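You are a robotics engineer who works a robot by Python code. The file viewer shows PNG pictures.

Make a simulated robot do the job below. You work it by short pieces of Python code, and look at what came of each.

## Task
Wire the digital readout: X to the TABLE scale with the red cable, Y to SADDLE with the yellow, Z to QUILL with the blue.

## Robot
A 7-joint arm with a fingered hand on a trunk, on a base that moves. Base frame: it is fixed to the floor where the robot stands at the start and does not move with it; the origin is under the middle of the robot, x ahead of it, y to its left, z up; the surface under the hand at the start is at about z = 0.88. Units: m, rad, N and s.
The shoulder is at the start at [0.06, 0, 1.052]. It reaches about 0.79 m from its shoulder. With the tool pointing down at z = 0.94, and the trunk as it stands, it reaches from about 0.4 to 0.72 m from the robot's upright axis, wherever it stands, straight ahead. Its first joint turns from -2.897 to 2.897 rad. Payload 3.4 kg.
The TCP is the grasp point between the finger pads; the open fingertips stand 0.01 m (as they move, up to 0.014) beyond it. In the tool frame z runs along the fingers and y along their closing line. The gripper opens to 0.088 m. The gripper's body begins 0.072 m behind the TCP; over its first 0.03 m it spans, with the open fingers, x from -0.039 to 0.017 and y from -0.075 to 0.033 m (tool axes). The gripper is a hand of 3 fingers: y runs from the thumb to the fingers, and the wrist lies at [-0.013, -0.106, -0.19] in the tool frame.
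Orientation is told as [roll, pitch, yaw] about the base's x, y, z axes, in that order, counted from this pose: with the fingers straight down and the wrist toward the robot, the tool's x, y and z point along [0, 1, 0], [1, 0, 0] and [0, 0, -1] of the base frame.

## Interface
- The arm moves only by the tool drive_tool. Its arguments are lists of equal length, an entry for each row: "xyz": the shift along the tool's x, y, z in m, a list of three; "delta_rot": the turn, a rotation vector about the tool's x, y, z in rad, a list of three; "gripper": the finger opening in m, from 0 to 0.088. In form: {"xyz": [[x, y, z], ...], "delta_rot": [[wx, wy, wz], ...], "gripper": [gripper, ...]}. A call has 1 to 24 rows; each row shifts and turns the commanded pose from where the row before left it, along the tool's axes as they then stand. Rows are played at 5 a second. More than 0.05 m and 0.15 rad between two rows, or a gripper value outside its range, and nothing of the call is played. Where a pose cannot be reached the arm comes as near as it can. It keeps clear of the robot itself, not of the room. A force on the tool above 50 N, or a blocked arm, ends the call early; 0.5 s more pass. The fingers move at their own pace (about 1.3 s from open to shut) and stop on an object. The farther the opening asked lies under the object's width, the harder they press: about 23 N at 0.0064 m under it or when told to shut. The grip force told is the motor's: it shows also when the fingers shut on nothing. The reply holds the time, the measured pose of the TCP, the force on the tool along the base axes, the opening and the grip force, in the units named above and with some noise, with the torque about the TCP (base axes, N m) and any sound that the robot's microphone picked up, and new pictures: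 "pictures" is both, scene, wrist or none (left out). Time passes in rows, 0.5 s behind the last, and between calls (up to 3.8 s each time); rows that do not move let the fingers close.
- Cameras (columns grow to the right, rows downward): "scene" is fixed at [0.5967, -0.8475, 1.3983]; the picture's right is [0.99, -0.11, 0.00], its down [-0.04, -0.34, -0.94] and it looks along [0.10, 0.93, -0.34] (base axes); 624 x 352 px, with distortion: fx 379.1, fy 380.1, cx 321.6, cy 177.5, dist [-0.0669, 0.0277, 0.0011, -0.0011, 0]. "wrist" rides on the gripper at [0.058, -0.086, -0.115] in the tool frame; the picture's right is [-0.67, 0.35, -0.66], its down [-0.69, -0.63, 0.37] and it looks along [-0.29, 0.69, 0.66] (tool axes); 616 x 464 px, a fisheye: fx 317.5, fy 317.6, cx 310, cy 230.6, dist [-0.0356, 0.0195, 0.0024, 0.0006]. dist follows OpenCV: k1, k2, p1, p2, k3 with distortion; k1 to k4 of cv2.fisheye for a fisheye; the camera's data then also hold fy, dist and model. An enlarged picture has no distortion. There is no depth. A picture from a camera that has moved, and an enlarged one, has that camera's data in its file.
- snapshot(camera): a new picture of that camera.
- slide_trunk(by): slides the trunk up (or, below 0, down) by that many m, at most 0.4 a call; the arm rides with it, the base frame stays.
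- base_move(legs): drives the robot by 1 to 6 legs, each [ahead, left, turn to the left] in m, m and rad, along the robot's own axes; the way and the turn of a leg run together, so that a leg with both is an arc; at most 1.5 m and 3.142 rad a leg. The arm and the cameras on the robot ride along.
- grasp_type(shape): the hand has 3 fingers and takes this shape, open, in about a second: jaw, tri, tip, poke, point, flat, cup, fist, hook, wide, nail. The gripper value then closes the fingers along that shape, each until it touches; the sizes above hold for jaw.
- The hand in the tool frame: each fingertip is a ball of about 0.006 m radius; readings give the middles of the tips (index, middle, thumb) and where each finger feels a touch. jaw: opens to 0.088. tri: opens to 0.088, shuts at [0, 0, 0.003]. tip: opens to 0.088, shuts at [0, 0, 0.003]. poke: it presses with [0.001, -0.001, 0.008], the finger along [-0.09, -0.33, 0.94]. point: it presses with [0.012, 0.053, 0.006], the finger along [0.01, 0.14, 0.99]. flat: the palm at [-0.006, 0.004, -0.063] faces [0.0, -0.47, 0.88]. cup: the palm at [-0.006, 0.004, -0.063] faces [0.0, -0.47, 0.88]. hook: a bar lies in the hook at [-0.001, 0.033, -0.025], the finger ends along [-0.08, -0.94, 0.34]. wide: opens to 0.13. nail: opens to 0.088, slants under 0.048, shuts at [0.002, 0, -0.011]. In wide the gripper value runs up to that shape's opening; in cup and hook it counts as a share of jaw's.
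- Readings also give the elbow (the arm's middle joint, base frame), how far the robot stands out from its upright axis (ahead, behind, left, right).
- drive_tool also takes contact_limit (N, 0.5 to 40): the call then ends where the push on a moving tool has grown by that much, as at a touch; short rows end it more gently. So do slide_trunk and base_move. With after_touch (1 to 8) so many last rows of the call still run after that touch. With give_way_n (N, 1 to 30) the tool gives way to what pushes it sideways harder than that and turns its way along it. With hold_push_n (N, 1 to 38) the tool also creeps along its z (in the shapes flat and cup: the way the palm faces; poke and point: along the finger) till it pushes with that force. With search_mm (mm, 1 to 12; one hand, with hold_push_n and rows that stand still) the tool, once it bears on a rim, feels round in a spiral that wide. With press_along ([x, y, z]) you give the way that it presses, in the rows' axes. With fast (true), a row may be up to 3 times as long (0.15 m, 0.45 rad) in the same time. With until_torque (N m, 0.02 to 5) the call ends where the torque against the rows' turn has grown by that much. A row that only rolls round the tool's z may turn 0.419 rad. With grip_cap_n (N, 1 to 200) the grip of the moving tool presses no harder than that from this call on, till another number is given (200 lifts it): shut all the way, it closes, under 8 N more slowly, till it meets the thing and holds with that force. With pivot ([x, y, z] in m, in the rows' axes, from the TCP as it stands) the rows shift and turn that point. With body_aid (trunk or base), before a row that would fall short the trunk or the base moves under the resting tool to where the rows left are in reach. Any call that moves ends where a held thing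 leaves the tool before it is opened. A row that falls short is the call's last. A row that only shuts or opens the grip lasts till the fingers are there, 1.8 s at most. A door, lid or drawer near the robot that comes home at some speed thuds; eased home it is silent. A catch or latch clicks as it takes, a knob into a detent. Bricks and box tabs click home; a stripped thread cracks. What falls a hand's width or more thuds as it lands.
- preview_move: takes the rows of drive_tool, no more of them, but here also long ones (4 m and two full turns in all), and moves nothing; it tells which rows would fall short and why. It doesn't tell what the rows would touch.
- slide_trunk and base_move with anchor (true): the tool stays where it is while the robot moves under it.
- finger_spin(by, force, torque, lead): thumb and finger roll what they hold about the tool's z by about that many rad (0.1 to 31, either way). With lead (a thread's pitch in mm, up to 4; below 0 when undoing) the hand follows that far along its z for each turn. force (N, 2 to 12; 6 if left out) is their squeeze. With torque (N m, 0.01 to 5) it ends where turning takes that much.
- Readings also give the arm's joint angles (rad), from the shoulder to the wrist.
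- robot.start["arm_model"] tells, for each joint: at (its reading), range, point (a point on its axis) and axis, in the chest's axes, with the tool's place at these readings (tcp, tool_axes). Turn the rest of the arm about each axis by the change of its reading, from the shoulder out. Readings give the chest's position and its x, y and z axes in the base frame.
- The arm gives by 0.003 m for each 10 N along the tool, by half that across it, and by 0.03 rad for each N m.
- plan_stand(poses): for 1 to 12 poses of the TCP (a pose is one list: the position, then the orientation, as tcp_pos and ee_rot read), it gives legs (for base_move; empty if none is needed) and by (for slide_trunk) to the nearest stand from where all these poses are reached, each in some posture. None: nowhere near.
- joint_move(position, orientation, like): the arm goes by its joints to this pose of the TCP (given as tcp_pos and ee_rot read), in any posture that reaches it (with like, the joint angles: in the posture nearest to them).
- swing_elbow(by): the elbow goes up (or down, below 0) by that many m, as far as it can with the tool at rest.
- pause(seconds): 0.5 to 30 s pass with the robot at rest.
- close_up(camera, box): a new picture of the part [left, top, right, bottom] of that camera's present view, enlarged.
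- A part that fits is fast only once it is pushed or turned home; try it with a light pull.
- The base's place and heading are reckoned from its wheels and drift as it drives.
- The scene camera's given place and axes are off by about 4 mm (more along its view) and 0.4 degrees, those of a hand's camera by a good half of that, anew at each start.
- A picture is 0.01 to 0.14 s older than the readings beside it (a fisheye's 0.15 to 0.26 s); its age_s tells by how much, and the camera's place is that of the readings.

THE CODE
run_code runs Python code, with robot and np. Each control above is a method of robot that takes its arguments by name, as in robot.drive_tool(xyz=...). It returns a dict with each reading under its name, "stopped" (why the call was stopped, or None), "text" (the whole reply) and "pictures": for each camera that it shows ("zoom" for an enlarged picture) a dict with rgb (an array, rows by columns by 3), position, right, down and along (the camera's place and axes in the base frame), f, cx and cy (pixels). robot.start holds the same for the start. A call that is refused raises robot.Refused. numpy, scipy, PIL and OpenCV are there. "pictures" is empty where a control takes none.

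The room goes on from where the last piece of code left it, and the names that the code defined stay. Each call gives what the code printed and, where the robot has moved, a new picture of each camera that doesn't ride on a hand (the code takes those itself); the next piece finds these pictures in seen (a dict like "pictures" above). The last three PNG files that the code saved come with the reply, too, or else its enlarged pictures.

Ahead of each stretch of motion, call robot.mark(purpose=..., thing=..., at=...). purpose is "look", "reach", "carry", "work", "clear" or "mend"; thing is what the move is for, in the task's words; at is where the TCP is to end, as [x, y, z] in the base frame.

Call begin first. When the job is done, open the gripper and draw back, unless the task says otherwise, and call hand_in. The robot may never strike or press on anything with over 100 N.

Request:
begin()

```text
The code runs in /workdir/runs/start0.
time: 0.0
tcp_pos: [0.3985, 0.0565, 1.278]
ee_rot: [0.001, -0.001, 0.001]
contact_force: [-0.9, 0.5, -0.1]
moment: [0.0, -0.01, 0.0]
gripper_width: 0.0875
grasp_force: 0.1
shape: jaw
fingertips: [[0.0046, 0.0486, 0.0019], [-0.0092, 0.0497, 0.003], [0.0002, -0.0504, 0.001]]
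joint angles: [-0.009, -0.262, 0.12, 1.419, -0.052, 1.34, 0.131]
elbow: [0.0255, 0.005, 1.315]
trunk travel left (down, up): [-0.525, 0.065]
robot x, y, heading: [-0.0006, 0.0018, 0.003]
stands out: [0.463, 0.245, 0.245, 0.237]
chest position: [-0.0005, -0.0002, 1.0512]
chest axes: [[1.0, 0.0, 0.0007], [0.0, 1.0, -0.0006], [-0.0007, 0.0006, 1.0]]
at 0 s; pictures: scene
```

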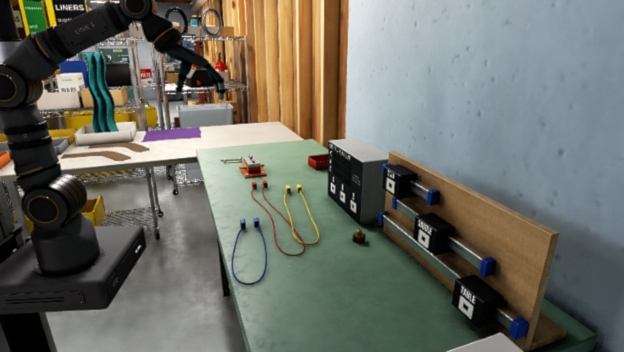

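```python
import numpy as np, cv2
from PIL import Image
print(robot.start.keys())
print(robot.start['arm_model'])
s=robot.start['pictures']['scene']
print({k:v for k,v in s.items() if k!='rgb'})
w=robot.snapshot(camera='wrist')
print(w['text'])
print({k:v for k,v in w['pictures']['wrist'].items() if k!='rgb'})
Image.fromarray(w['pictures']['wrist']['rgb']).save('w0.png')
z=robot.close_up(camera='scene',box=[220,165,340,295])
print({k:(v if k!='rgb' else v.shape) for k,v in z['pictures']['zoom'].items()})
Image.fromarray(z['pictures']['zoom']['rgb']).save('z0.png')
z1=robot.close_up(camera='scene',box=[310,130,560,350])
Image.fromarray(z1['pictures']['zoom']['rgb']).save('z1.png')
```

```text
dict_keys(['stopped', 'text', 'time', 'tcp_pos', 'ee_rot', 'contact_force', 'moment', 'gripper_width', 'grasp_force', 'shape', 'fingertips', 'joint angles', 'elbow', 'trunk travel left (down, up)', 'robot x, y, heading', 'stands out', 'chest position', 'chest axes', 'pictures', 'arm_model'])
{'at': [-0.00925, -0.26162, 0.12078, 1.41965, -0.05201, 1.34111, 0.13142], 'range': [[-2.86234, 2.86234], [-1.46608, 2.05949], [-2.56563, 2.56563], [0.03491, 2.56563], [-2.86234, 2.86234], [-2.00713, 2.00713], [-3.00197, 3.00197]], 'point': [[0.0606, -0.0005, -0.1532], [0.0607, -0.0006, 0.0003], [0.0405, -0.0009, 0.0758], [0.0263, 0.003, 0.2607], [0.1029, 0.0149, 0.3317], [0.2947, 0.0418, 0.4159], [0.3368, 0.0418, 0.36]], 'axis': [[-0.0007, 0.0006, -1.0], [-0.0092, 1.0, 0.0006], [-0.258, -0.003, 0.9661], [-0.1255, 0.9916, -0.0305], [0.9082, 0.1272, 0.3988], [-0.1046, 0.9914, -0.078], [0.6014, 0.0006, -0.799]], 'slides': [False, False, False, False, False, False, False], 'tcp': [0.4005, 0.0546, 0.2261], 'tool_axes': [[0.0, 1.0, 0.0007], [1.0, 0.0, -0.0006], [-0.0006, 0.0007, -1.0]]}
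{'position': array([ 0.5967, -0.8475,  1.3983]), 'right': array([ 0.9941, -0.1089,  0.    ]), 'down': array([-0.0372, -0.3394, -0.9399]), 'along': array([ 0.1023,  0.9343, -0.3415]), 'f': 379.1, 'cx': 321.6, 'cy': 177.5, 'fy': 380.1, 'dist': array([-0.0669,  0.0277,  0.0011, -0.0011,  0.    ]), 'model': 'radial', 'age_s': 0.082}
taken
{'position': array([0.3121, 0.1132, 1.3935]), 'right': array([ 0.3491, -0.6703,  0.655 ]), 'down': array([-0.6287, -0.6857, -0.3667]), 'along': array([ 0.6949, -0.2838, -0.6608]), 'f': 317.5, 'cx': 310.0, 'cy': 230.6, 'fy': 317.6, 'dist': array([-0.0356,  0.0195,  0.0024,  0.0006]), 'model': 'fisheye', 'age_s': 0.229}
{'position': array([ 0.5967, -0.8475,  1.3983]), 'right': array([ 0.9941, -0.1089,  0.    ]), 'down': array([-0.0372, -0.3394, -0.9399]), 'along': array([ 0.1023,  0.9343, -0.3415]), 'f': 1015.3, 'cx': 424.3, 'cy': 33.6, 'age_s': 0.082, 'rgb': (350, 624, 3)}
at 0 s; pictures: w0.png, z0.png, z1.png
```

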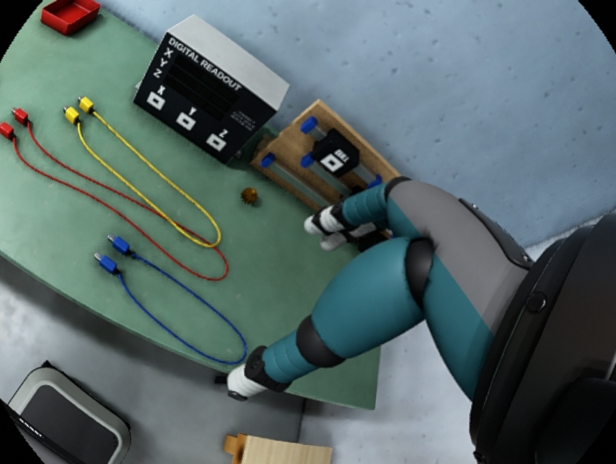

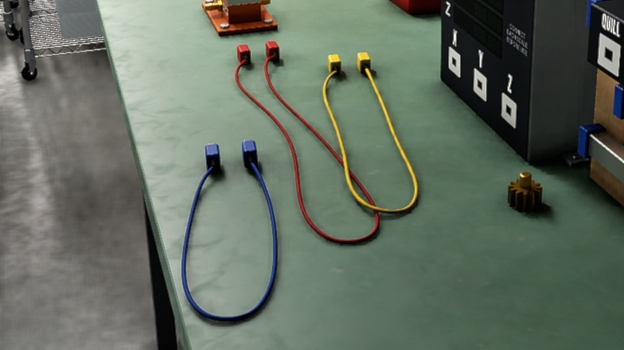

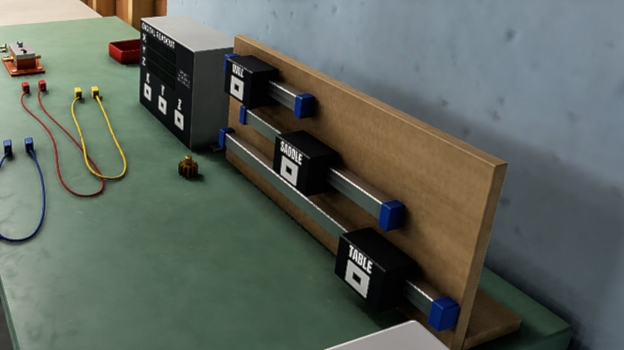

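```python
P={}
def zoom(cam,box,name,scale=1):
    r=robot.close_up(camera=cam,box=[int(b) for b in box])
    p=r['pictures']['zoom']; P[name]=p
    im=Image.fromarray(p['rgb'])
    if scale!=1: im=im.resize((int(im.width*scale),int(im.height*scale)),Image.LANCZOS)
    im.save(name+'.png'); return p
def snap(cam,name):
    r=robot.snapshot(camera=cam); p=r['pictures'][cam]; P[name]=p
    Image.fromarray(p['rgb']).save(name+'.png'); return p
def ray(p,u,v):
    x=(u-p['cx'])/p['f']; y=(v-p['cy'])/p.get('fy',p['f'])
    if 'dist' in p:
        K=np.eye(3); pt=np.array([[[x,y]]],float)
        if p['model']=='fisheye':
            td=np.hypot(x,y); th=td;k=p['dist']
            for _ in range(30): th=td/(1+k[0]*th**2+k[1]*th**4+k[2]*th**6+k[3]*th**8)
            d=np.array([np.sin(th)*x/td,np.sin(th)*y/td,np.cos(th)])
        else:
            x,y=cv2.undistortPoints(pt,K,np.array(p['dist']))[0,0]; d=np.array([x,y,1])
    else: d=np.array([x,y,1])
    d=d[0]*p['right']+d[1]*p['down']+d[2]*p['along']
    return np.array(p['position']),d/np.linalg.norm(d)
def proj(p,X):
    X=np.array(X,float)-p['position']; c=np.array([X@p['right'],X@p['down'],X@p['along']])
    if 'dist' in p:
        k=p['dist']
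        if p['model']=='fisheye':
            r=np.hypot(c[0],c[1]); th=np.arctan2(r,c[2]); td=th*(1+k[0]*th**2+k[1]*th**4+k[2]*th**6+k[3]*th**8)
            x,y=td*c[0]/r,td*c[1]/r
        else:
            x,y=c[0]/c[2],c[1]/c[2]; r2=x*x+y*y; g=1+k[0]*r2+k[1]*r2*r2+k[4]*r2**3
            x,y=x*g+2*k[2]*x*y+k[3]*(r2+2*x*x), y*g+k[2]*(r2+2*y*y)+2*k[3]*x*y
    else: x,y=c[0]/c[2],c[1]/c[2]
    return np.array([p['cx']+p['f']*x,p['cy']+p.get('fy',p['f'])*y])
def tri(*obs):
    A=np.zeros((3,3));b=np.zeros(3);rs=[]
    for n,u,v in obs:
        o,d=ray(P[n],u,v);M=np.eye(3)-np.outer(d,d);A+=M;b+=M@o;rs.append((o,M))
    X=np.linalg.solve(A,b); return X.round(4),[round(float(np.linalg.norm(M@(X-o))),4) for o,M in rs]
def onz(n,u,v,z):
    o,d=ray(P[n],u,v); return (o+d*(z-o[2])/d[2]).round(4)
P['s0']=s;P['w0']=w['pictures']['wrist']
zoom('scene',[230,172,330,232],'s_plugs',1.5)
zoom('wrist',[0,80,110,160],'w_plugs',1.5)
zoom('wrist',[75,215,155,290],'w_blue',1.5)
```

```text
at 0 s; pictures: s_plugs.png, w_plugs.png, w_blue.png
```

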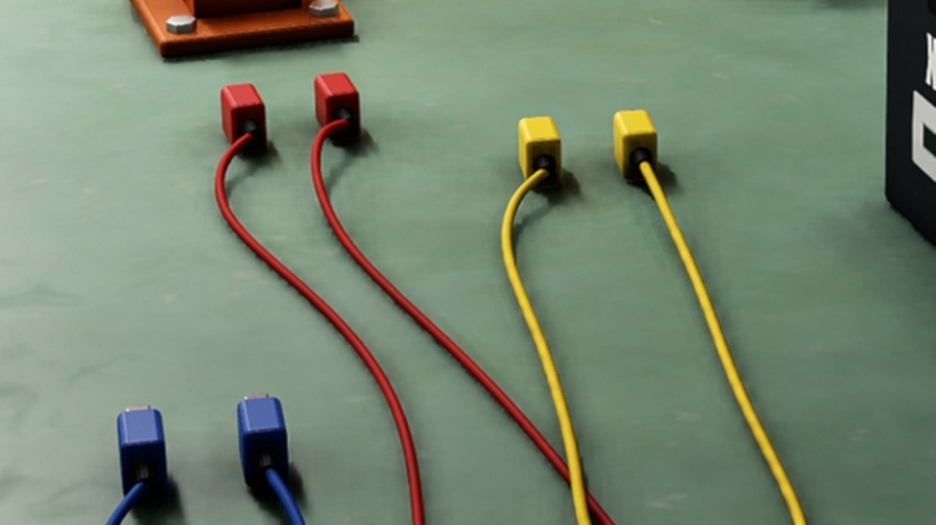

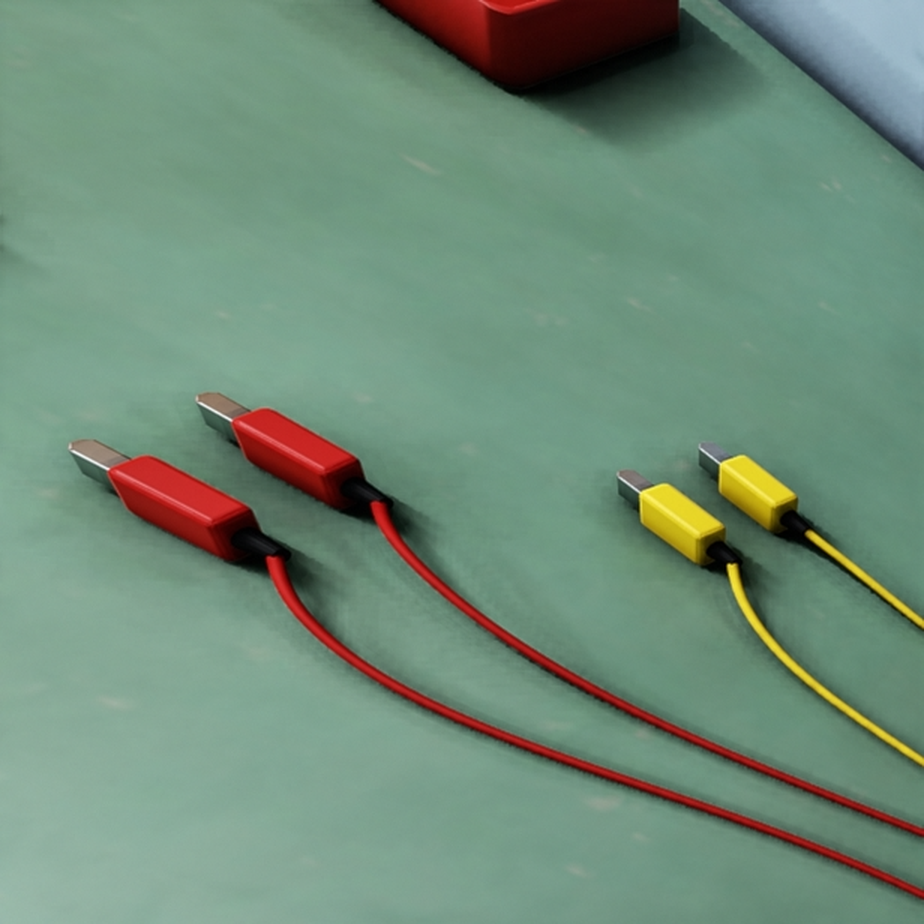

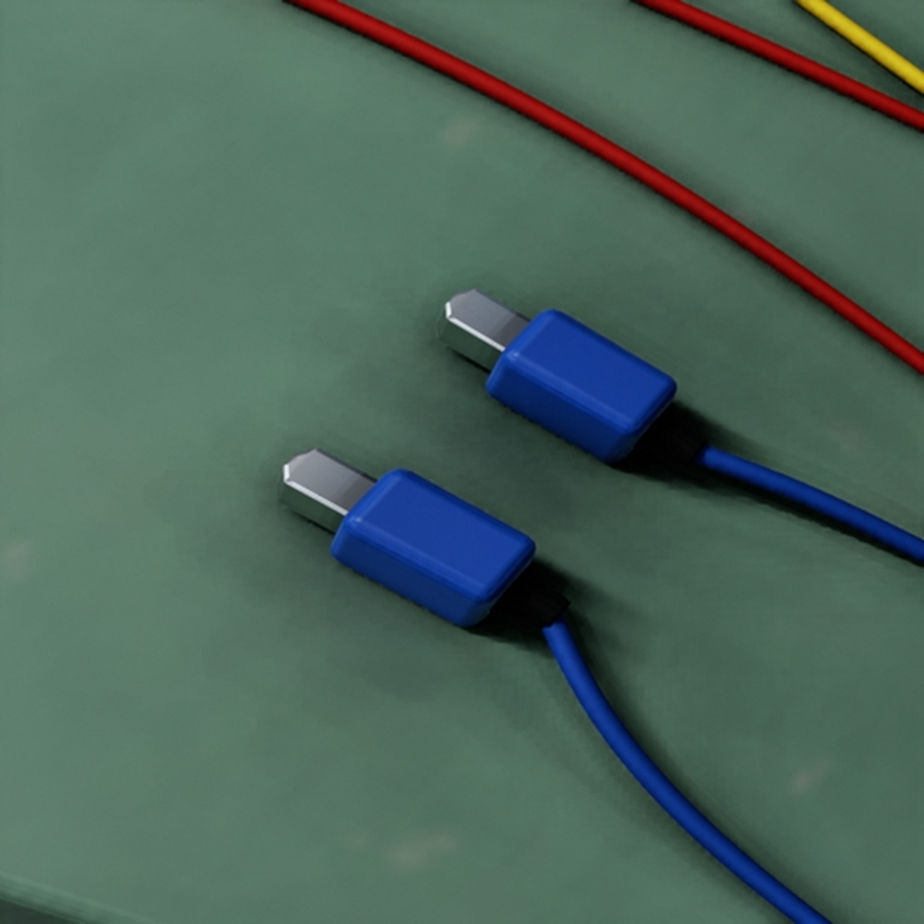

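```python
zoom('scene',[315,135,425,230],'s_dro',1.5)
zoom('wrist',[125,10,295,170],'w_dro',1.5)
zoom('scene',[400,205,540,335],'s_sc',1.5)
```

```text
at 0 s; pictures: s_dro.png, w_dro.png, s_sc.png
```

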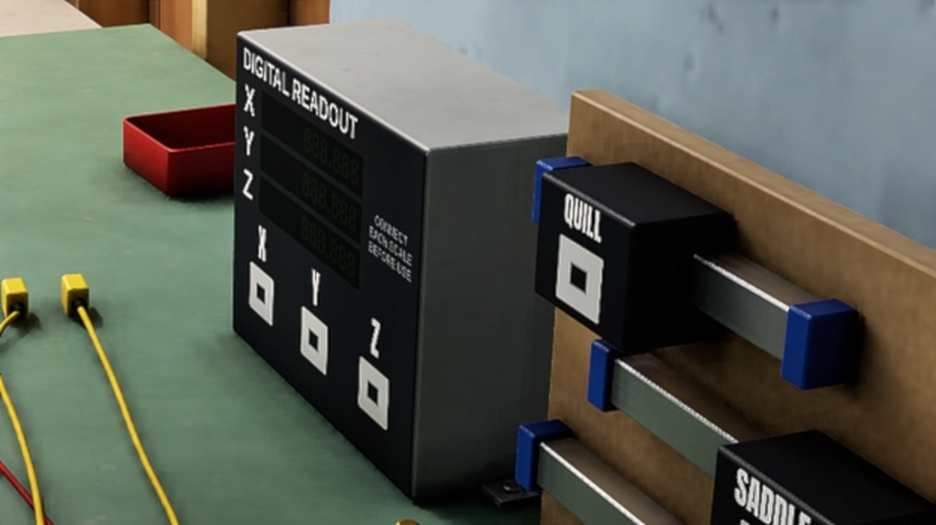

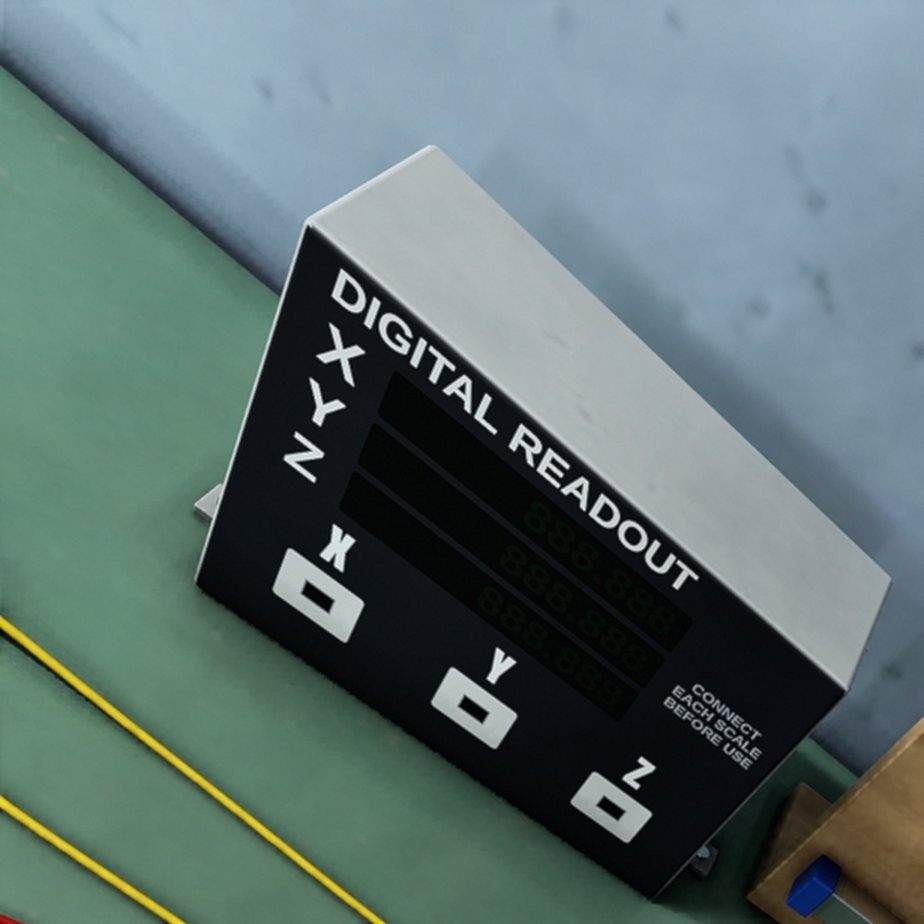

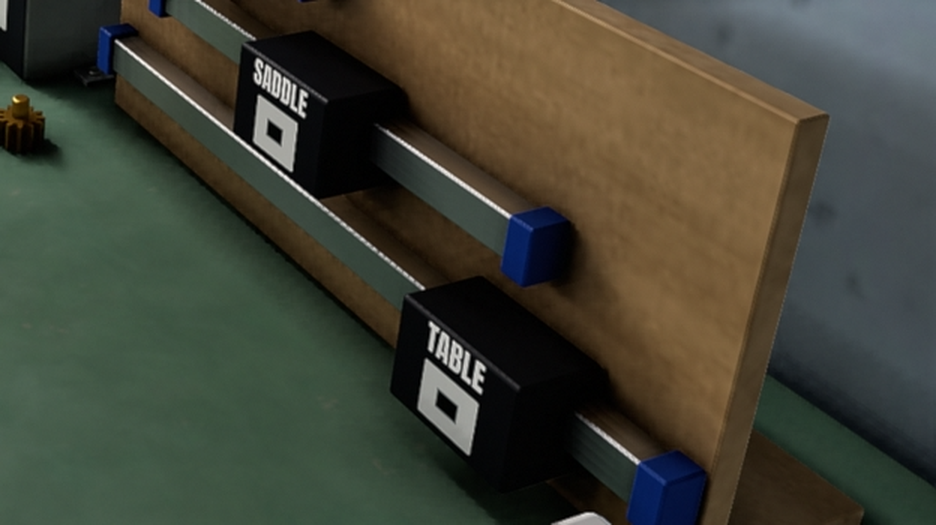

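```python
def q(n,u,v,s=1.5): return (n,(u+.5)/s-.5,(v+.5)/s-.5)
print('X',tri(q('s_dro',261,294),q('w_dro',317,595)))
print('Y',tri(q('s_dro',314,342),q('w_dro',474,709)))
print('Z',tri(q('s_dro',373,394),q('w_dro',611,808)))
print('dro TL',tri(q('s_dro',237,33),q('w_dro',308,222)))
print('dro TR',tri(q('s_dro',427,152),q('w_dro',846,690)))
print('dro BL',tri(q('s_dro',234,329),q('w_dro',196,583)))
print('dro BR',tri(q('s_dro',413,500),q('w_dro',654,900)))
print('r1 top',tri(q('s_plugs',241,94),q('w_plugs',180,490)))
print('r2 top',tri(q('s_plugs',336,83),q('w_plugs',297,440)))
print('y1 top',tri(q('s_plugs',539,128),q('w_plugs',684,509)))
print('y2 top',tri(q('s_plugs',634,121),q('w_plugs',759,480)))
print('b1 top',tri(q('s_plugs',141,425),q('w_blue',441,533)))
print('b2 top',tri(q('s_plugs',262,414),q('w_blue',590,370)))
zoom('wrist',[285,110,385,200],'w_quill',1.5)
zoom('scene',[375,160,435,210],'s_quill',1.5)
```

```text
X (array([0.7641, 0.3566, 0.9139]), [0.0048, 0.0048])
Y (array([0.7847, 0.2759, 0.9143]), [0.0047, 0.0047])
Z (array([0.8049, 0.1965, 0.9152]), [0.0049, 0.0049])
dro TL (array([0.755 , 0.4048, 1.0697]), [0.0043, 0.0043])
dro TR (array([0.8202, 0.1486, 1.0711]), [0.0043, 0.0043])
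dro BL (array([0.7528, 0.4044, 0.8706]), [0.0053, 0.0053])
dro BR (array([0.8185, 0.1477, 0.8734]), [0.0052, 0.0052])
r1 top (array([0.4828, 0.4952, 0.8928]), [0.0076, 0.0076])
r2 top (array([0.5232, 0.5068, 0.8917]), [0.0072, 0.0072])
y1 top (array([0.6101, 0.4449, 0.8914]), [0.0063, 0.0063])
y2 top (array([0.6502, 0.4497, 0.8908]), [0.0062, 0.0062])
b1 top (array([0.4678, 0.1723, 0.8974]), [0.0077, 0.0077])
b2 top (array([0.5079, 0.1784, 0.8959]), [0.0075, 0.0075])
at 0 s; pictures: w_quill.png, s_quill.png
```

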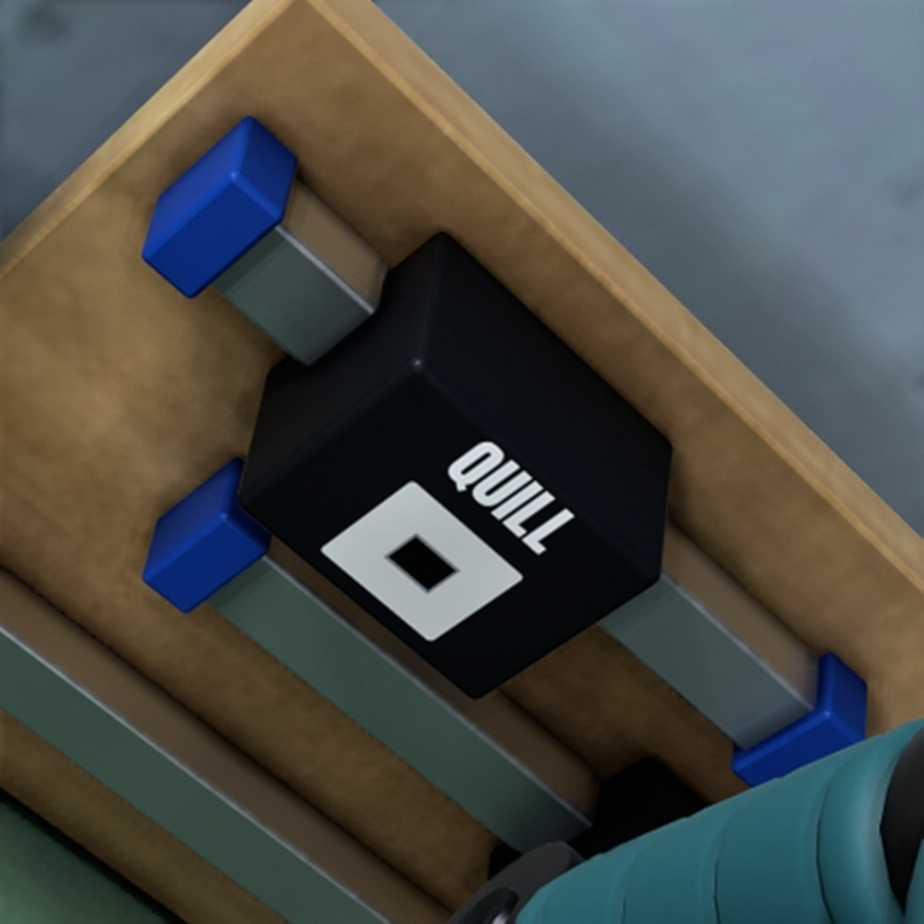

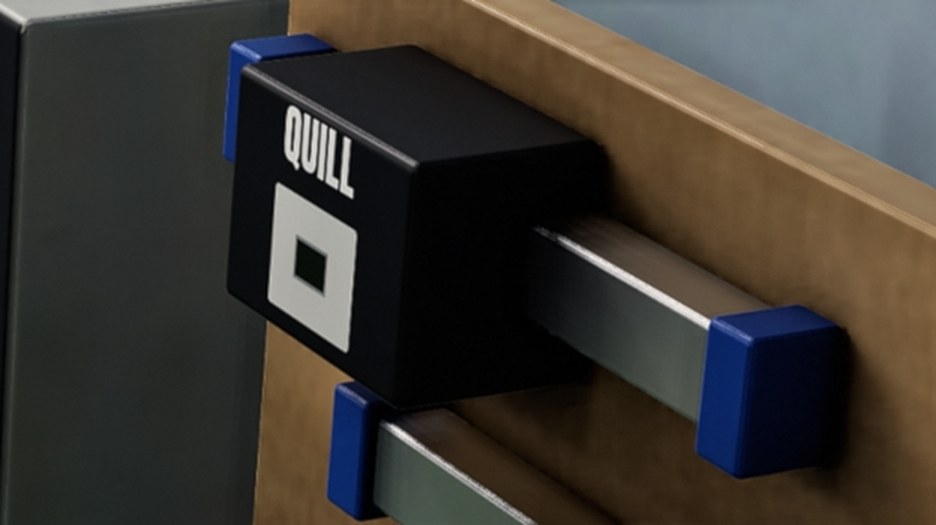

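```python
print('Q',tri(q('s_quill',311,266),q('w_quill',423,563)))
for a,b in [((275,182),(414,480)),((357,231),(524,576)),((348,353),(431,642)),((268,300),(321,551))]:
    print(' fr',tri(q('s_quill',*a),q('w_quill',*b)))
print('Q TL',tri(q('s_quill',243,67),q('w_quill',417,363)))
print('Q TR',tri(q('s_quill',414,164),q('w_quill',660,577)))
print('Q BR',tri(q('s_quill',395,408),q('w_quill',477,698)))
print('Q BL',tri(q('s_quill',227,290),q('w_quill',240,500)))
print('Q TR back',tri(q('s_quill',606,148),q('w_quill',671,444)))
# same height lines: board top edge
zoom('scene',[370,140,570,352],'s_board',1.5)
zoom('scene',[180,130,420,352],'s_table',1.5)
zoom('scene',[160,30,250,120],'s_hand',1.5)
for t in robot.start['fingertips']:
    X=np.array(robot.start['tcp_pos'])+np.array([t[1],t[0],-t[2]])
    print(X,(proj(P['s_hand'],X)+.5)*1.5-.5, proj(P['w0'],X))
```

```text
Q (array([ 0.8571, -0.0023,  1.0583]), [0.0045, 0.0045])
 fr (array([0.8526, 0.0152, 1.0733]), [0.0042, 0.0042])
 fr (array([ 0.8621, -0.0198,  1.0734]), [0.0045, 0.0045])
 fr (array([ 0.8617, -0.0198,  1.043 ]), [0.0047, 0.0047])
 fr (array([0.8524, 0.0153, 1.0429]), [0.0047, 0.0047])
Q TL (array([0.8491, 0.0358, 1.0952]), [0.0044, 0.0044])
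Q TR (array([ 0.8678, -0.0397,  1.0966]), [0.0044, 0.0044])
Q BR (array([ 0.8676, -0.0394,  1.0378]), [0.0041, 0.0041])
Q BL (array([0.8485, 0.0367, 1.0376]), [0.0043, 0.0043])
Q TR back (array([ 0.9169, -0.0274,  1.0945]), [0.004, 0.004])
[0.4471 0.0611 1.2761] [530.57683666 390.54312819] [318.78379777 220.20274256]
[0.4482 0.0473 1.275 ] [528.3012398 398.0482335] [333.26534301 235.68789101]
[0.3481 0.0567 1.277 ] [275.73831395 393.55674513] [246.76607705 374.45312345]
at 0 s; pictures: s_board.png, s_table.png, s_hand.png
```

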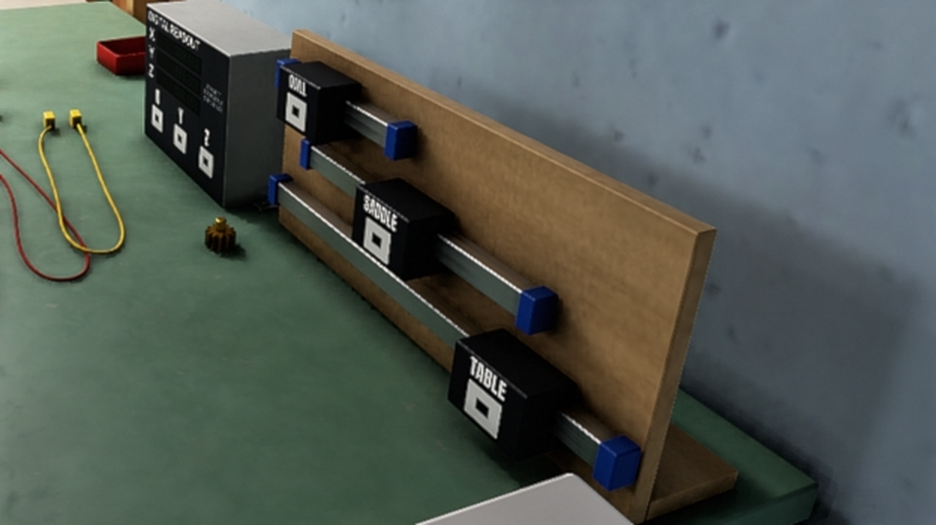

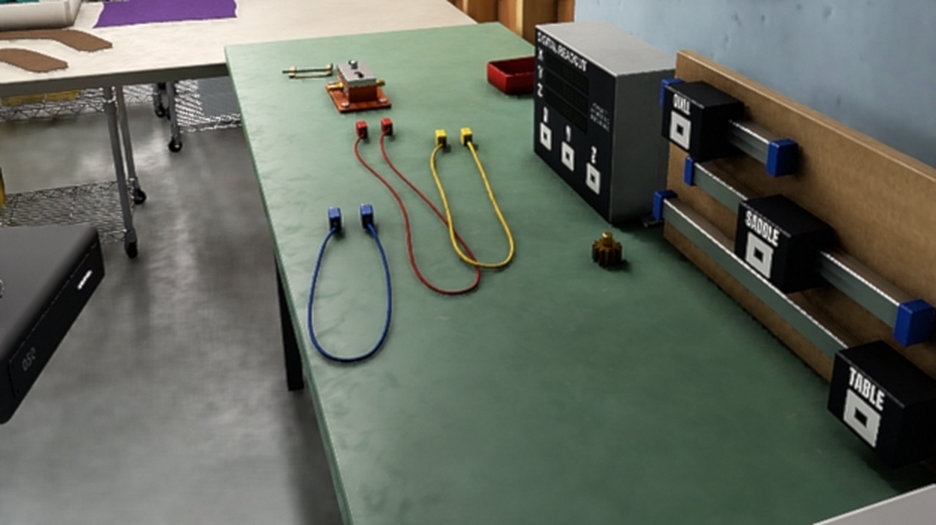

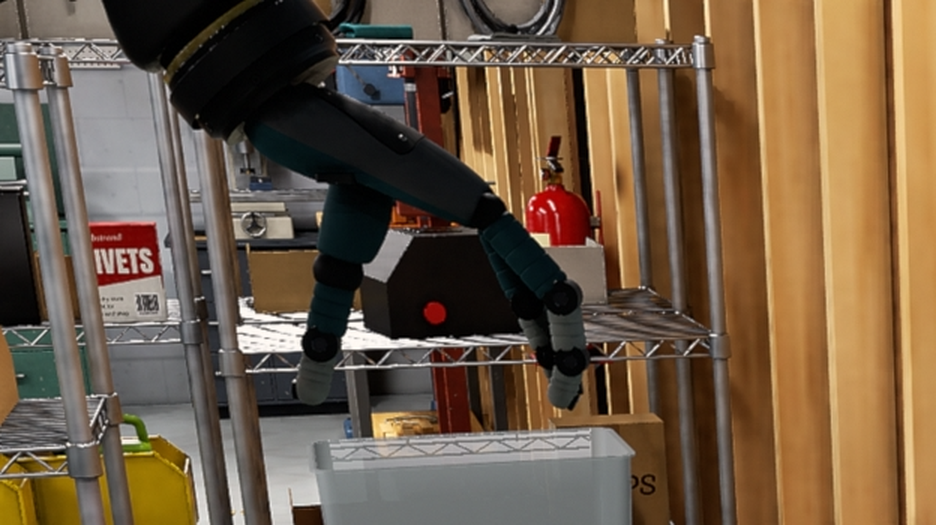

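```python
from scipy.spatial.transform import Rotation as Rot
from scipy.optimize import least_squares
R0=np.array([[0,1,0],[1,0,0],[0,0,-1.]]).T
def Rof(e): return Rot.from_euler('xyz',e).as_matrix()@R0
def eul(R): return Rot.from_matrix(R@R0.T).as_euler('xyz')
for n in P: print(n,np.round(P[n]['position'],4),np.round(P[n]['along'],4),P[n]['f'])
OBS={}
def ob(name,*o): OBS.setdefault(name,[]).extend(o)
ob('X',q('s_dro',261,294),q('w_dro',317,595));ob('Y',q('s_dro',314,342),q('w_dro',474,709));ob('Z',q('s_dro',373,394),q('w_dro',611,808))
ob('dTL',q('s_dro',237,33),q('w_dro',308,222));ob('dTR',q('s_dro',427,152),q('w_dro',846,690));ob('dBL',q('s_dro',234,329),q('w_dro',196,583));ob('dBR',q('s_dro',413,500),q('w_dro',654,900))
ob('r1',q('s_plugs',241,94),q('w_plugs',180,490));ob('r2',q('s_plugs',336,83),q('w_plugs',297,440));ob('y1',q('s_plugs',539,128),q('w_plugs',684,509));ob('y2',q('s_plugs',634,121),q('w_plugs',759,480))
ob('b1',q('s_plugs',141,425),q('w_blue',441,533));ob('b2',q('s_plugs',262,414),q('w_blue',590,370))
ob('Q',q('s_quill',311,266),q('w_quill',423,563))
for i,(a,b) in enumerate([((275,182),(414,480)),((357,231),(524,576)),((348,353),(431,642)),((268,300),(321,551))]): ob('Qf%d'%i,q('s_quill',*a),q('w_quill',*b))
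zoom('wrist',[215,345,295,415],'w_thumb',1.5)
zoom('wrist',[290,195,370,265],'w_fing',1.5)
zoom('scene',[180,65,235,105],'s_hand2',1.5)
for t in robot.start['fingertips']:
    X=np.array(robot.start['tcp_pos'])+Rof(robot.start['ee_rot'])@np.array(t)
    print([((proj(P[n],X)+.5)*1.5-.5).round() for n in ['w_thumb','w_fing','s_hand2']])
```

```text
s0 [ 0.5967 -0.8475  1.3983] [ 0.1023  0.9343 -0.3415] 379.1
w0 [0.3121 0.1132 1.3935] [ 0.6949 -0.2838 -0.6608] 317.5
s_plugs [ 0.5967 -0.8475  1.3983] [ 0.1023  0.9343 -0.3415] 2209.6
w_plugs [0.3121 0.1132 1.3935] [ 0.6949 -0.2838 -0.6608] 621.3
w_blue [0.3121 0.1132 1.3935] [ 0.6949 -0.2838 -0.6608] 1497.1
s_dro [ 0.5967 -0.8475  1.3983] [ 0.1023  0.9343 -0.3415] 1391.9
w_dro [0.3121 0.1132 1.3935] [ 0.6949 -0.2838 -0.6608] 758.4
s_sc [ 0.5967 -0.8475  1.3983] [ 0.1023  0.9343 -0.3415] 991.3
w_quill [0.3121 0.1132 1.3935] [ 0.6949 -0.2838 -0.6608] 1819.0
s_quill [ 0.5967 -0.8475  1.3983] [ 0.1023  0.9343 -0.3415] 2646.3
s_board [ 0.5967 -0.8475  1.3983] [ 0.1023  0.9343 -0.3415] 608.0
s_table [ 0.5967 -0.8475  1.3983] [ 0.1023  0.9343 -0.3415] 589.8
s_hand [ 0.5967 -0.8475  1.3983] [ 0.1023  0.9343 -0.3415] 1433.0
[array([ 1144., -1219.]), array([335., 354.]), array([571., 414.])]
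[array([ 1279., -1074.]), array([493., 522.]), array([566., 431.])]
[array([414., 354.]), array([-516., 2187.]), array([ -3., 422.])]
at 0 s; pictures: w_thumb.png, w_fing.png, s_hand2.png
```

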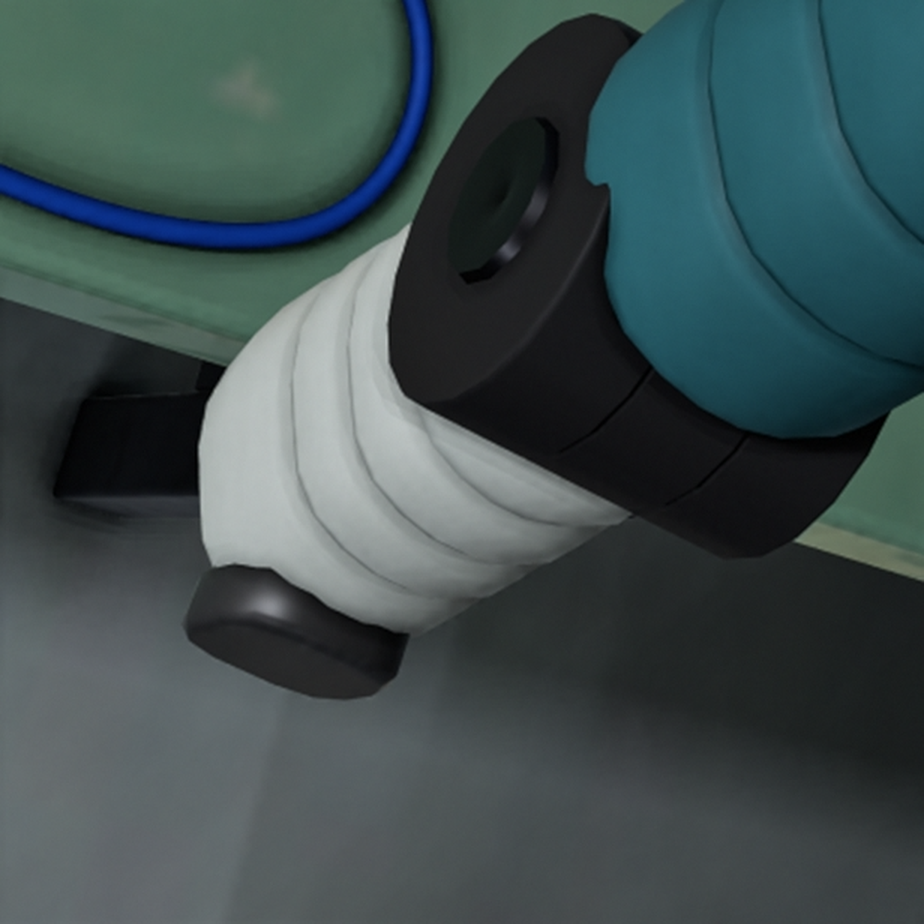

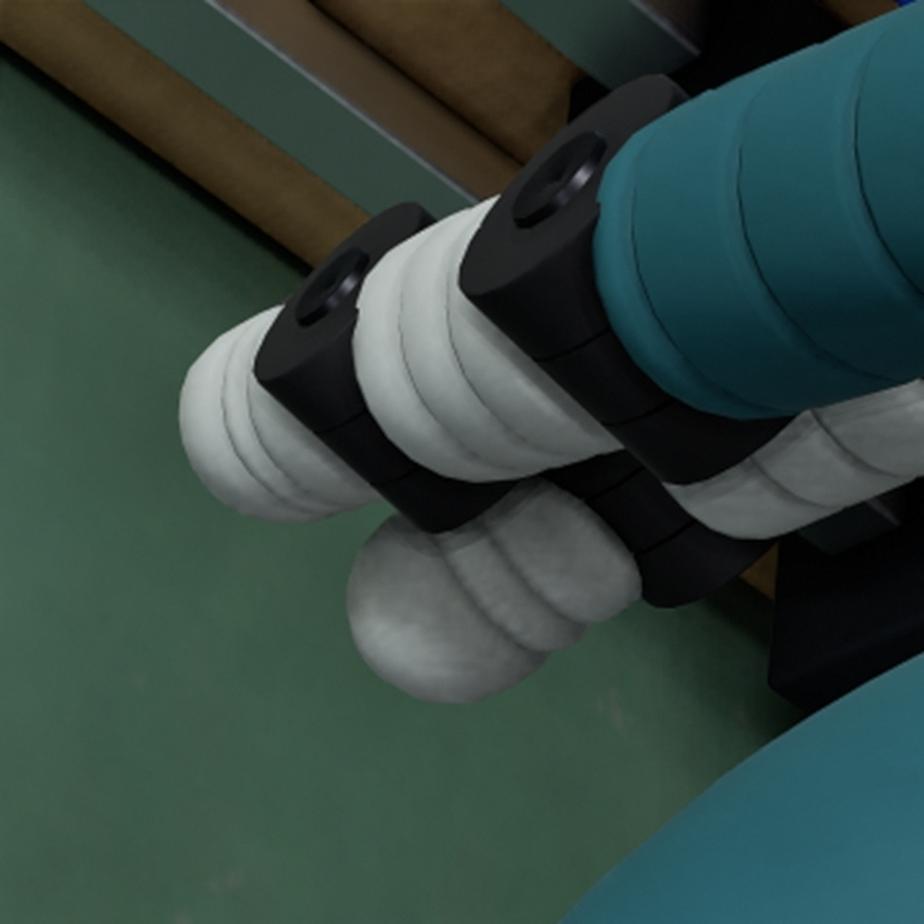

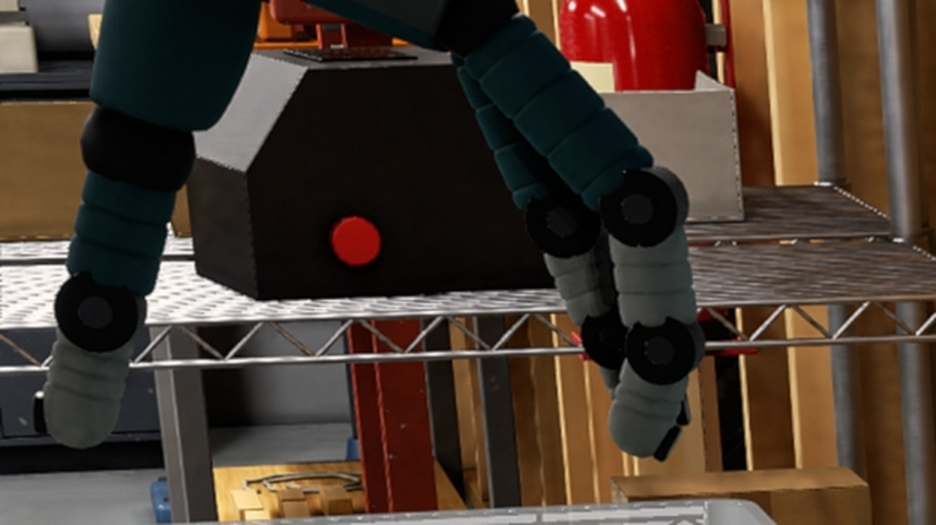

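```python
def camR(p): return np.array([p['right'],p['down'],p['along']]).T
def corr(p,dt,dr):
    R=camR(p); U,_,Vt=np.linalg.svd(R); R=U@Vt
    R2=R@Rot.from_rotvec(dr).as_matrix(); o=dict(p); o['position']=np.array(p['position'])+R@dt
    o['right'],o['down'],o['along']=R2.T; return o
T0p=np.array(robot.start['tcp_pos']);T0R=Rof(robot.start['ee_rot'])
ft=np.array(robot.start['fingertips'])
camt=np.array([0.058,-0.086,-0.115])
print('mount from pic',T0R.T@(P['w0']['position']-T0p))
FIX=[(T0p+T0R@ft[2],q('s_hand2',80,413),6),(T0p+T0R@ft[1],q('s_hand2',643,423),6),
     (T0p+T0R@ft[1],q('w_fing',445,605),14),(T0p+T0R@ft[0],q('w_fing',285,415),20),(T0p+T0R@ft[2],q('w_thumb',320,490),40)]
names=list(OBS)
def res(x):
    cs=x[:6];cw=x[6:12];pts=x[12:].reshape(-1,3);r=[]
    C={n:corr(P[n],*(np.split(cs if n[0]=='s' else cw,2))) for n in P}
    for nm,X in zip(names,pts):
        for n,u,v in OBS[nm]: r+=list((proj(C[n],X)-[u,v])/(2.0 if nm[0] in 'ryb' else 1.0))
    for X,(n,u,v),sg in FIX: r+=list((proj(C[n],X)-[u,v])/sg*1.5)
    r+=list(cs/[.004,.004,.006,.007,.007,.007]);r+=list(cw/[.003,.003,.004,.005,.005,.005])
    pz=dict(zip(names,pts))
    r+=[(pz['X'][2]-pz['Z'][2])/.0003,(pz['dTL'][2]-pz['dTR'][2])/.0005,(pz['r1'][2]-pz['b1'][2])/.001,(pz['y2'][2]-pz['b2'][2])/.001]
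    r+=list((pz['dTL']-pz['dBL'])[:2]/.0007)+list((pz['dTR']-pz['dBR'])[:2]/.0007)
    return np.array(r)
x0=np.r_[np.zeros(12),np.concatenate([tri(*OBS[n])[0] for n in names])]
so=least_squares(res,x0,x_scale=.001);x=so.x;print(so.cost,x[:6].round(4),x[6:12].round(4))
CS,CW=x[:6].copy(),x[6:12].copy()
PT=dict(zip(names,x[12:].reshape(-1,3)))
for n in PT: print(n,PT[n].round(4))
d=PT['dTL']+PT['dBL']-PT['dTR']-PT['dBR'];print('yaw',np.degrees(np.arctan2(-d[0],d[1])))
def C(n): return corr(P[n],*np.split(CS if n[0]=='s' else CW,2))
def onpl(o,nrm,dd):
    n,u,v=o; a,b=ray(C(n),u,v); return a+b*(dd-a@nrm)/(b@nrm)
ya=np.arctan2(-d[0],d[1]);Uv=np.array([np.cos(ya),np.sin(ya),0]);Vv=np.array([-np.sin(ya),np.cos(ya),0]);Zv=np.array([0,0,1.])
uv=lambda X:np.array([X@Uv,X@Vv,X[2]]).round(4)
for n in ['X','Y','Z','Q','r1','r2','y1','y2','b1','b2']: print(n,uv(PT[n]))
for n,px in [('S',(275,134)),('T',(447,407))]:
    PT[n]=onpl(q('s_sc',*px),Uv,PT['Q']@Uv);print(n,PT[n].round(4),uv(PT[n]))
zt=(PT['dBL'][2]+PT['dBR'][2])/2;print('zt',zt)
for nm,px in [('edge',(226,47)),('edge',(290,300)),('edge',(352,520)),('gear',(608,261)),('vise',(362,112))]: print(nm,uv(onpl(q('s_table',*px),Zv,zt)))
for nm,pl in dict(red=[(3,140),(15,150),(35,171),(70,187),(100,203),(130,225),(160,255),(185,273),(210,280),(226,270),(224,256),(200,237),(160,213),(120,193),(80,175),(55,160),(38,143),(28,125)],yel=[(79,124),(80,140),(95,157),(130,186),(165,217),(195,240),(213,246),(220,235),(208,212),(175,185),(135,150),(96,114)],blu=[(119,273),(125,290),(150,316),(185,343),(220,360),(240,361),(246,346),(232,324),(200,297),(165,272),(134,254)]).items():
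    pp=np.array([uv(onpl(('w0',*a),Zv,zt+.002)) for a in pl]);print(nm,np.linalg.norm(np.diff(pp,axis=0),axis=1).sum(),pp[:,:2].round(3).tolist())
```

```text
mount from pic [ 0.05690193 -0.08622771 -0.11552944]
7.445829878877851 [-0.0049  0.0025 -0.0024  0.0025 -0.007  -0.0073] [ 0.0025 -0.0039  0.0018  0.0002  0.0004 -0.006 ]
X [0.7528 0.3498 0.9223]
Y [0.7741 0.2715 0.922 ]
Z [0.7952 0.194  0.9223]
dTL [0.7413 0.3955 1.077 ]
dTR [0.8095 0.1475 1.0769]
dBL [0.7412 0.3958 0.8802]
dBR [0.8098 0.147  0.8799]
r1 [0.4752 0.4836 0.9011]
r2 [0.5147 0.4944 0.9007]
y1 [0.6005 0.4346 0.9004]
y2 [0.6398 0.4392 0.9003]
b1 [0.4632 0.1687 0.9011]
b2 [0.5027 0.1748 0.9003]
Q [8.4880e-01 4.0000e-04 1.0629e+00]
Qf0 [0.8438 0.0177 1.078 ]
Qf1 [ 0.8538 -0.0167  1.0778]
Qf2 [ 0.8537 -0.017   1.0476]
Qf3 [0.8439 0.0175 1.0477]
yaw 15.394699304165833
X [0.8187 0.1374 0.9223]
Y [0.8184 0.0563 0.922 ]
Z [ 0.8182 -0.024   0.9223]
Q [ 0.8184 -0.225   1.0629]
r1 [0.5865 0.3401 0.9011]
r2 [0.6275 0.3401 0.9007]
y1 [0.6943 0.2596 0.9004]
y2 [0.7334 0.2536 0.9003]
b1 [0.4913 0.0397 0.9011]
b2 [0.5311 0.035  0.9003]
S [ 0.8887 -0.1448  0.9913] [ 0.8184 -0.3756  0.9913]
T [ 0.9286 -0.2898  0.9206] [ 0.8184 -0.5259  0.9206]
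zt 0.8800589304048083
edge [0.4203 0.9622 0.8801]
edge [ 0.4148 -0.1135  0.8801]
edge [ 0.4176 -0.4436  0.8801]
gear [ 0.7746 -0.1588  0.8801]
vise [0.6097 0.4526 0.8801]
red 1.0236324748590133 [[0.573, 0.337], [0.571, 0.302], [0.561, 0.242], [0.575, 0.169], [0.581, 0.105], [0.576, 0.038], [0.557, -0.034], [0.55, -0.089], [0.562, -0.137], [0.596, -0.16], [0.62, -0.147], [0.629, -0.089], [0.629, -0.0], [0.619, 0.084], [0.605, 0.167], [0.601, 0.225], [0.609, 0.276], [0.626, 0.32]]
yel 0.7692718204538035 [[0.693, 0.238], [0.664, 0.212], [0.652, 0.165], [0.642, 0.075], [0.627, -0.012], [0.618, -0.082], [0.627, -0.119], [0.656, -0.124], [0.687, -0.083], [0.699, 0.001], [0.716, 0.109], [0.736, 0.226]]
blu 0.5666328569421729 [[0.492, 0.017], [0.471, -0.004], [0.452, -0.059], [0.435, -0.13], [0.431, -0.2], [0.442, -0.239], [0.474, -0.243], [0.503, -0.204], [0.523, -0.13], [0.534, -0.055], [0.534, 0.008]]
at 0 s; pictures: none, as the robot has not moved
```

```python
AM=robot.start['arm_model'];q0=np.array(AM['at']);RNG=np.array(AM['range'])
AP=np.array(AM['point']);AA=np.array(AM['axis']);AA/=np.linalg.norm(AA,axis=1)[:,None]
def fk(qq,full=False):
    R=np.eye(3);t=np.zeros(3);pts=[];axs=[]
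    for i in range(7):
        pts.append(R@AP[i]+t);axs.append(R@AA[i])
        Ri=Rot.from_rotvec(AA[i]*(qq[i]-q0[i])).as_matrix();t=t+R@(AP[i]-Ri@AP[i]);R=R@Ri
    p=R@np.array(AM['tcp'])+t;Rt=R@np.array(AM['tool_axes']).T
    return (p,Rt,np.array(pts),np.array(axs)) if full else (p,Rt)
def ik(p,R,qs,it=150):
    qq=np.array(qs,float)
    for _ in range(it):
        a,Ra,pts,axs=fk(qq,True);e=np.r_[p-a,.25*Rot.from_matrix(R@Ra.T).as_rotvec()]
        if np.linalg.norm(e)<2e-4:break
        J=np.r_[np.cross(axs,a-pts).T,.25*axs.T]
        dq=J.T@np.linalg.solve(J@J.T+1e-4*np.eye(6),e);dq*=min(1,.2/np.abs(dq).max())
        qq=np.clip(qq+dq,RNG[:,0],RNG[:,1])
    return qq,np.linalg.norm(e)
def W(u,v,z): return u*Uv+v*Vv+z*Zv
def grasp_R(psi,th):
    p=np.array([np.cos(psi),np.sin(psi),0]);y=np.array([np.sin(psi),-np.cos(psi),0])
    return np.array([np.cos(th)*p+np.sin(th)*Zv,y,np.sin(th)*p-np.cos(th)*Zv]).T
def test(ub,vb,hd,zc,th,keys):
    b=W(ub,vb,zc);Rb=Rot.from_euler('z',hd).as_matrix();qq=q0
    for k in keys:
        if k[0] in 'ryb': p=PT[k]-[0,0,.005];R=grasp_R(ya+np.pi/2,th)
        else: p=PT[k]-.015*Uv;R=grasp_R(ya,th)
        qq,e=ik(Rb.T@(p-b),Rb.T@R,qq);pts=fk(qq,True)[2]
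        print(k,'err %.3f'%e,qq.round(2),'wd %.3f'%np.linalg.norm(pts[5]-pts[1]),'elbow',uv(Rb@pts[3]+b).round(2))
test(.13,0,ya,1.05,np.radians(40),['r2','X','r1','T','y2','Y','y1','S','b2','Z','b1','Q'])
def pose(k,th=np.radians(40)):
    if k[0] in 'ryb': return list(PT[k]-[0,0,.005])+list(eul(grasp_R(ya+np.pi/2,th)))
    return list(PT[k]-.015*Uv)+list(eul(grasp_R(ya,th)))
for ks in [['r2','X','r1'],['T'],['r2','X','r1','y2','Y','y1','S','b2','Z','b1','Q'],['r2','X','r1','T','y2','Y','y1','S','b2','Z','b1','Q']]:
    print(ks,robot.plan_stand(poses=[[float(a) for a in pose(k)] for k in ks])['text'])
zoom('scene',[0,150,260,352],'s_base',1.5)
```

```text
r2 err 0.000 [-0.22  0.6   0.4   1.89  0.09 -0.22  0.59] wd 0.392 elbow [0.36 0.05 1.25]
X err 0.000 [-0.6   1.05 -0.28  0.95  2.38 -1.06 -0.48] wd 0.540 elbow [0.4  0.13 1.15]
r1 err 0.000 [-0.35  0.49  0.3   2.05  0.06 -0.29  0.73] wd 0.358 elbow [0.33 0.06 1.26]
T err 0.079 [ 0.87  1.49  0.73  0.31 -1.1   0.55  1.4 ] wd 0.575 elbow [ 0.38 -0.19  1.05]
y2 err 0.000 [ 0.36  0.99  0.89  1.57 -1.42  0.13  1.55] wd 0.454 elbow [ 0.41 -0.06  1.18]
Y err 0.000 [-0.11  0.92  0.35  1.22 -1.36  1.11  2.83] wd 0.508 elbow [0.41 0.04 1.18]
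y1 err 0.000 [ 0.3   0.81  0.77  1.76 -2.71  0.08  3.  ] wd 0.418 elbow [ 0.39 -0.04  1.21]
S err 0.000 [ 0.65  1.04  0.36  0.75 -0.96  0.63  1.79] wd 0.556 elbow [ 0.39 -0.14  1.15]
b2 err 0.000 [ 1.06  0.27  0.68  2.48 -1.56 -0.64  1.51] wd 0.254 elbow [ 0.26 -0.07  1.29]
Z err 0.000 [-0.21  0.81 -0.05  1.36  2.   -0.81 -0.38] wd 0.488 elbow [0.4  0.04 1.21]
b1 err 0.035 [ 0.74  0.11  0.3   2.57 -1.5  -0.78  1.47] wd 0.233 elbow [ 0.24 -0.03  1.31]
Q err 0.000 [ 0.31  0.65  0.12  1.15 -0.89  0.73  2.06] wd 0.517 elbow [ 0.37 -0.05  1.24]
['r2', 'X', 'r1'] legs: [[0.225, 0.075, 0.0]]
by: -0.1
['T'] legs: [[0.3, -0.075, 0.0]]
by: -0.1
['r2', 'X', 'r1', 'y2', 'Y', 'y1', 'S', 'b2', 'Z', 'b1', 'Q'] legs: None
by: None
['r2', 'X', 'r1', 'T', 'y2', 'Y', 'y1', 'S', 'b2', 'Z', 'b1', 'Q'] legs: None
by: None
at 0 s; pictures: scene, s_base.png
```

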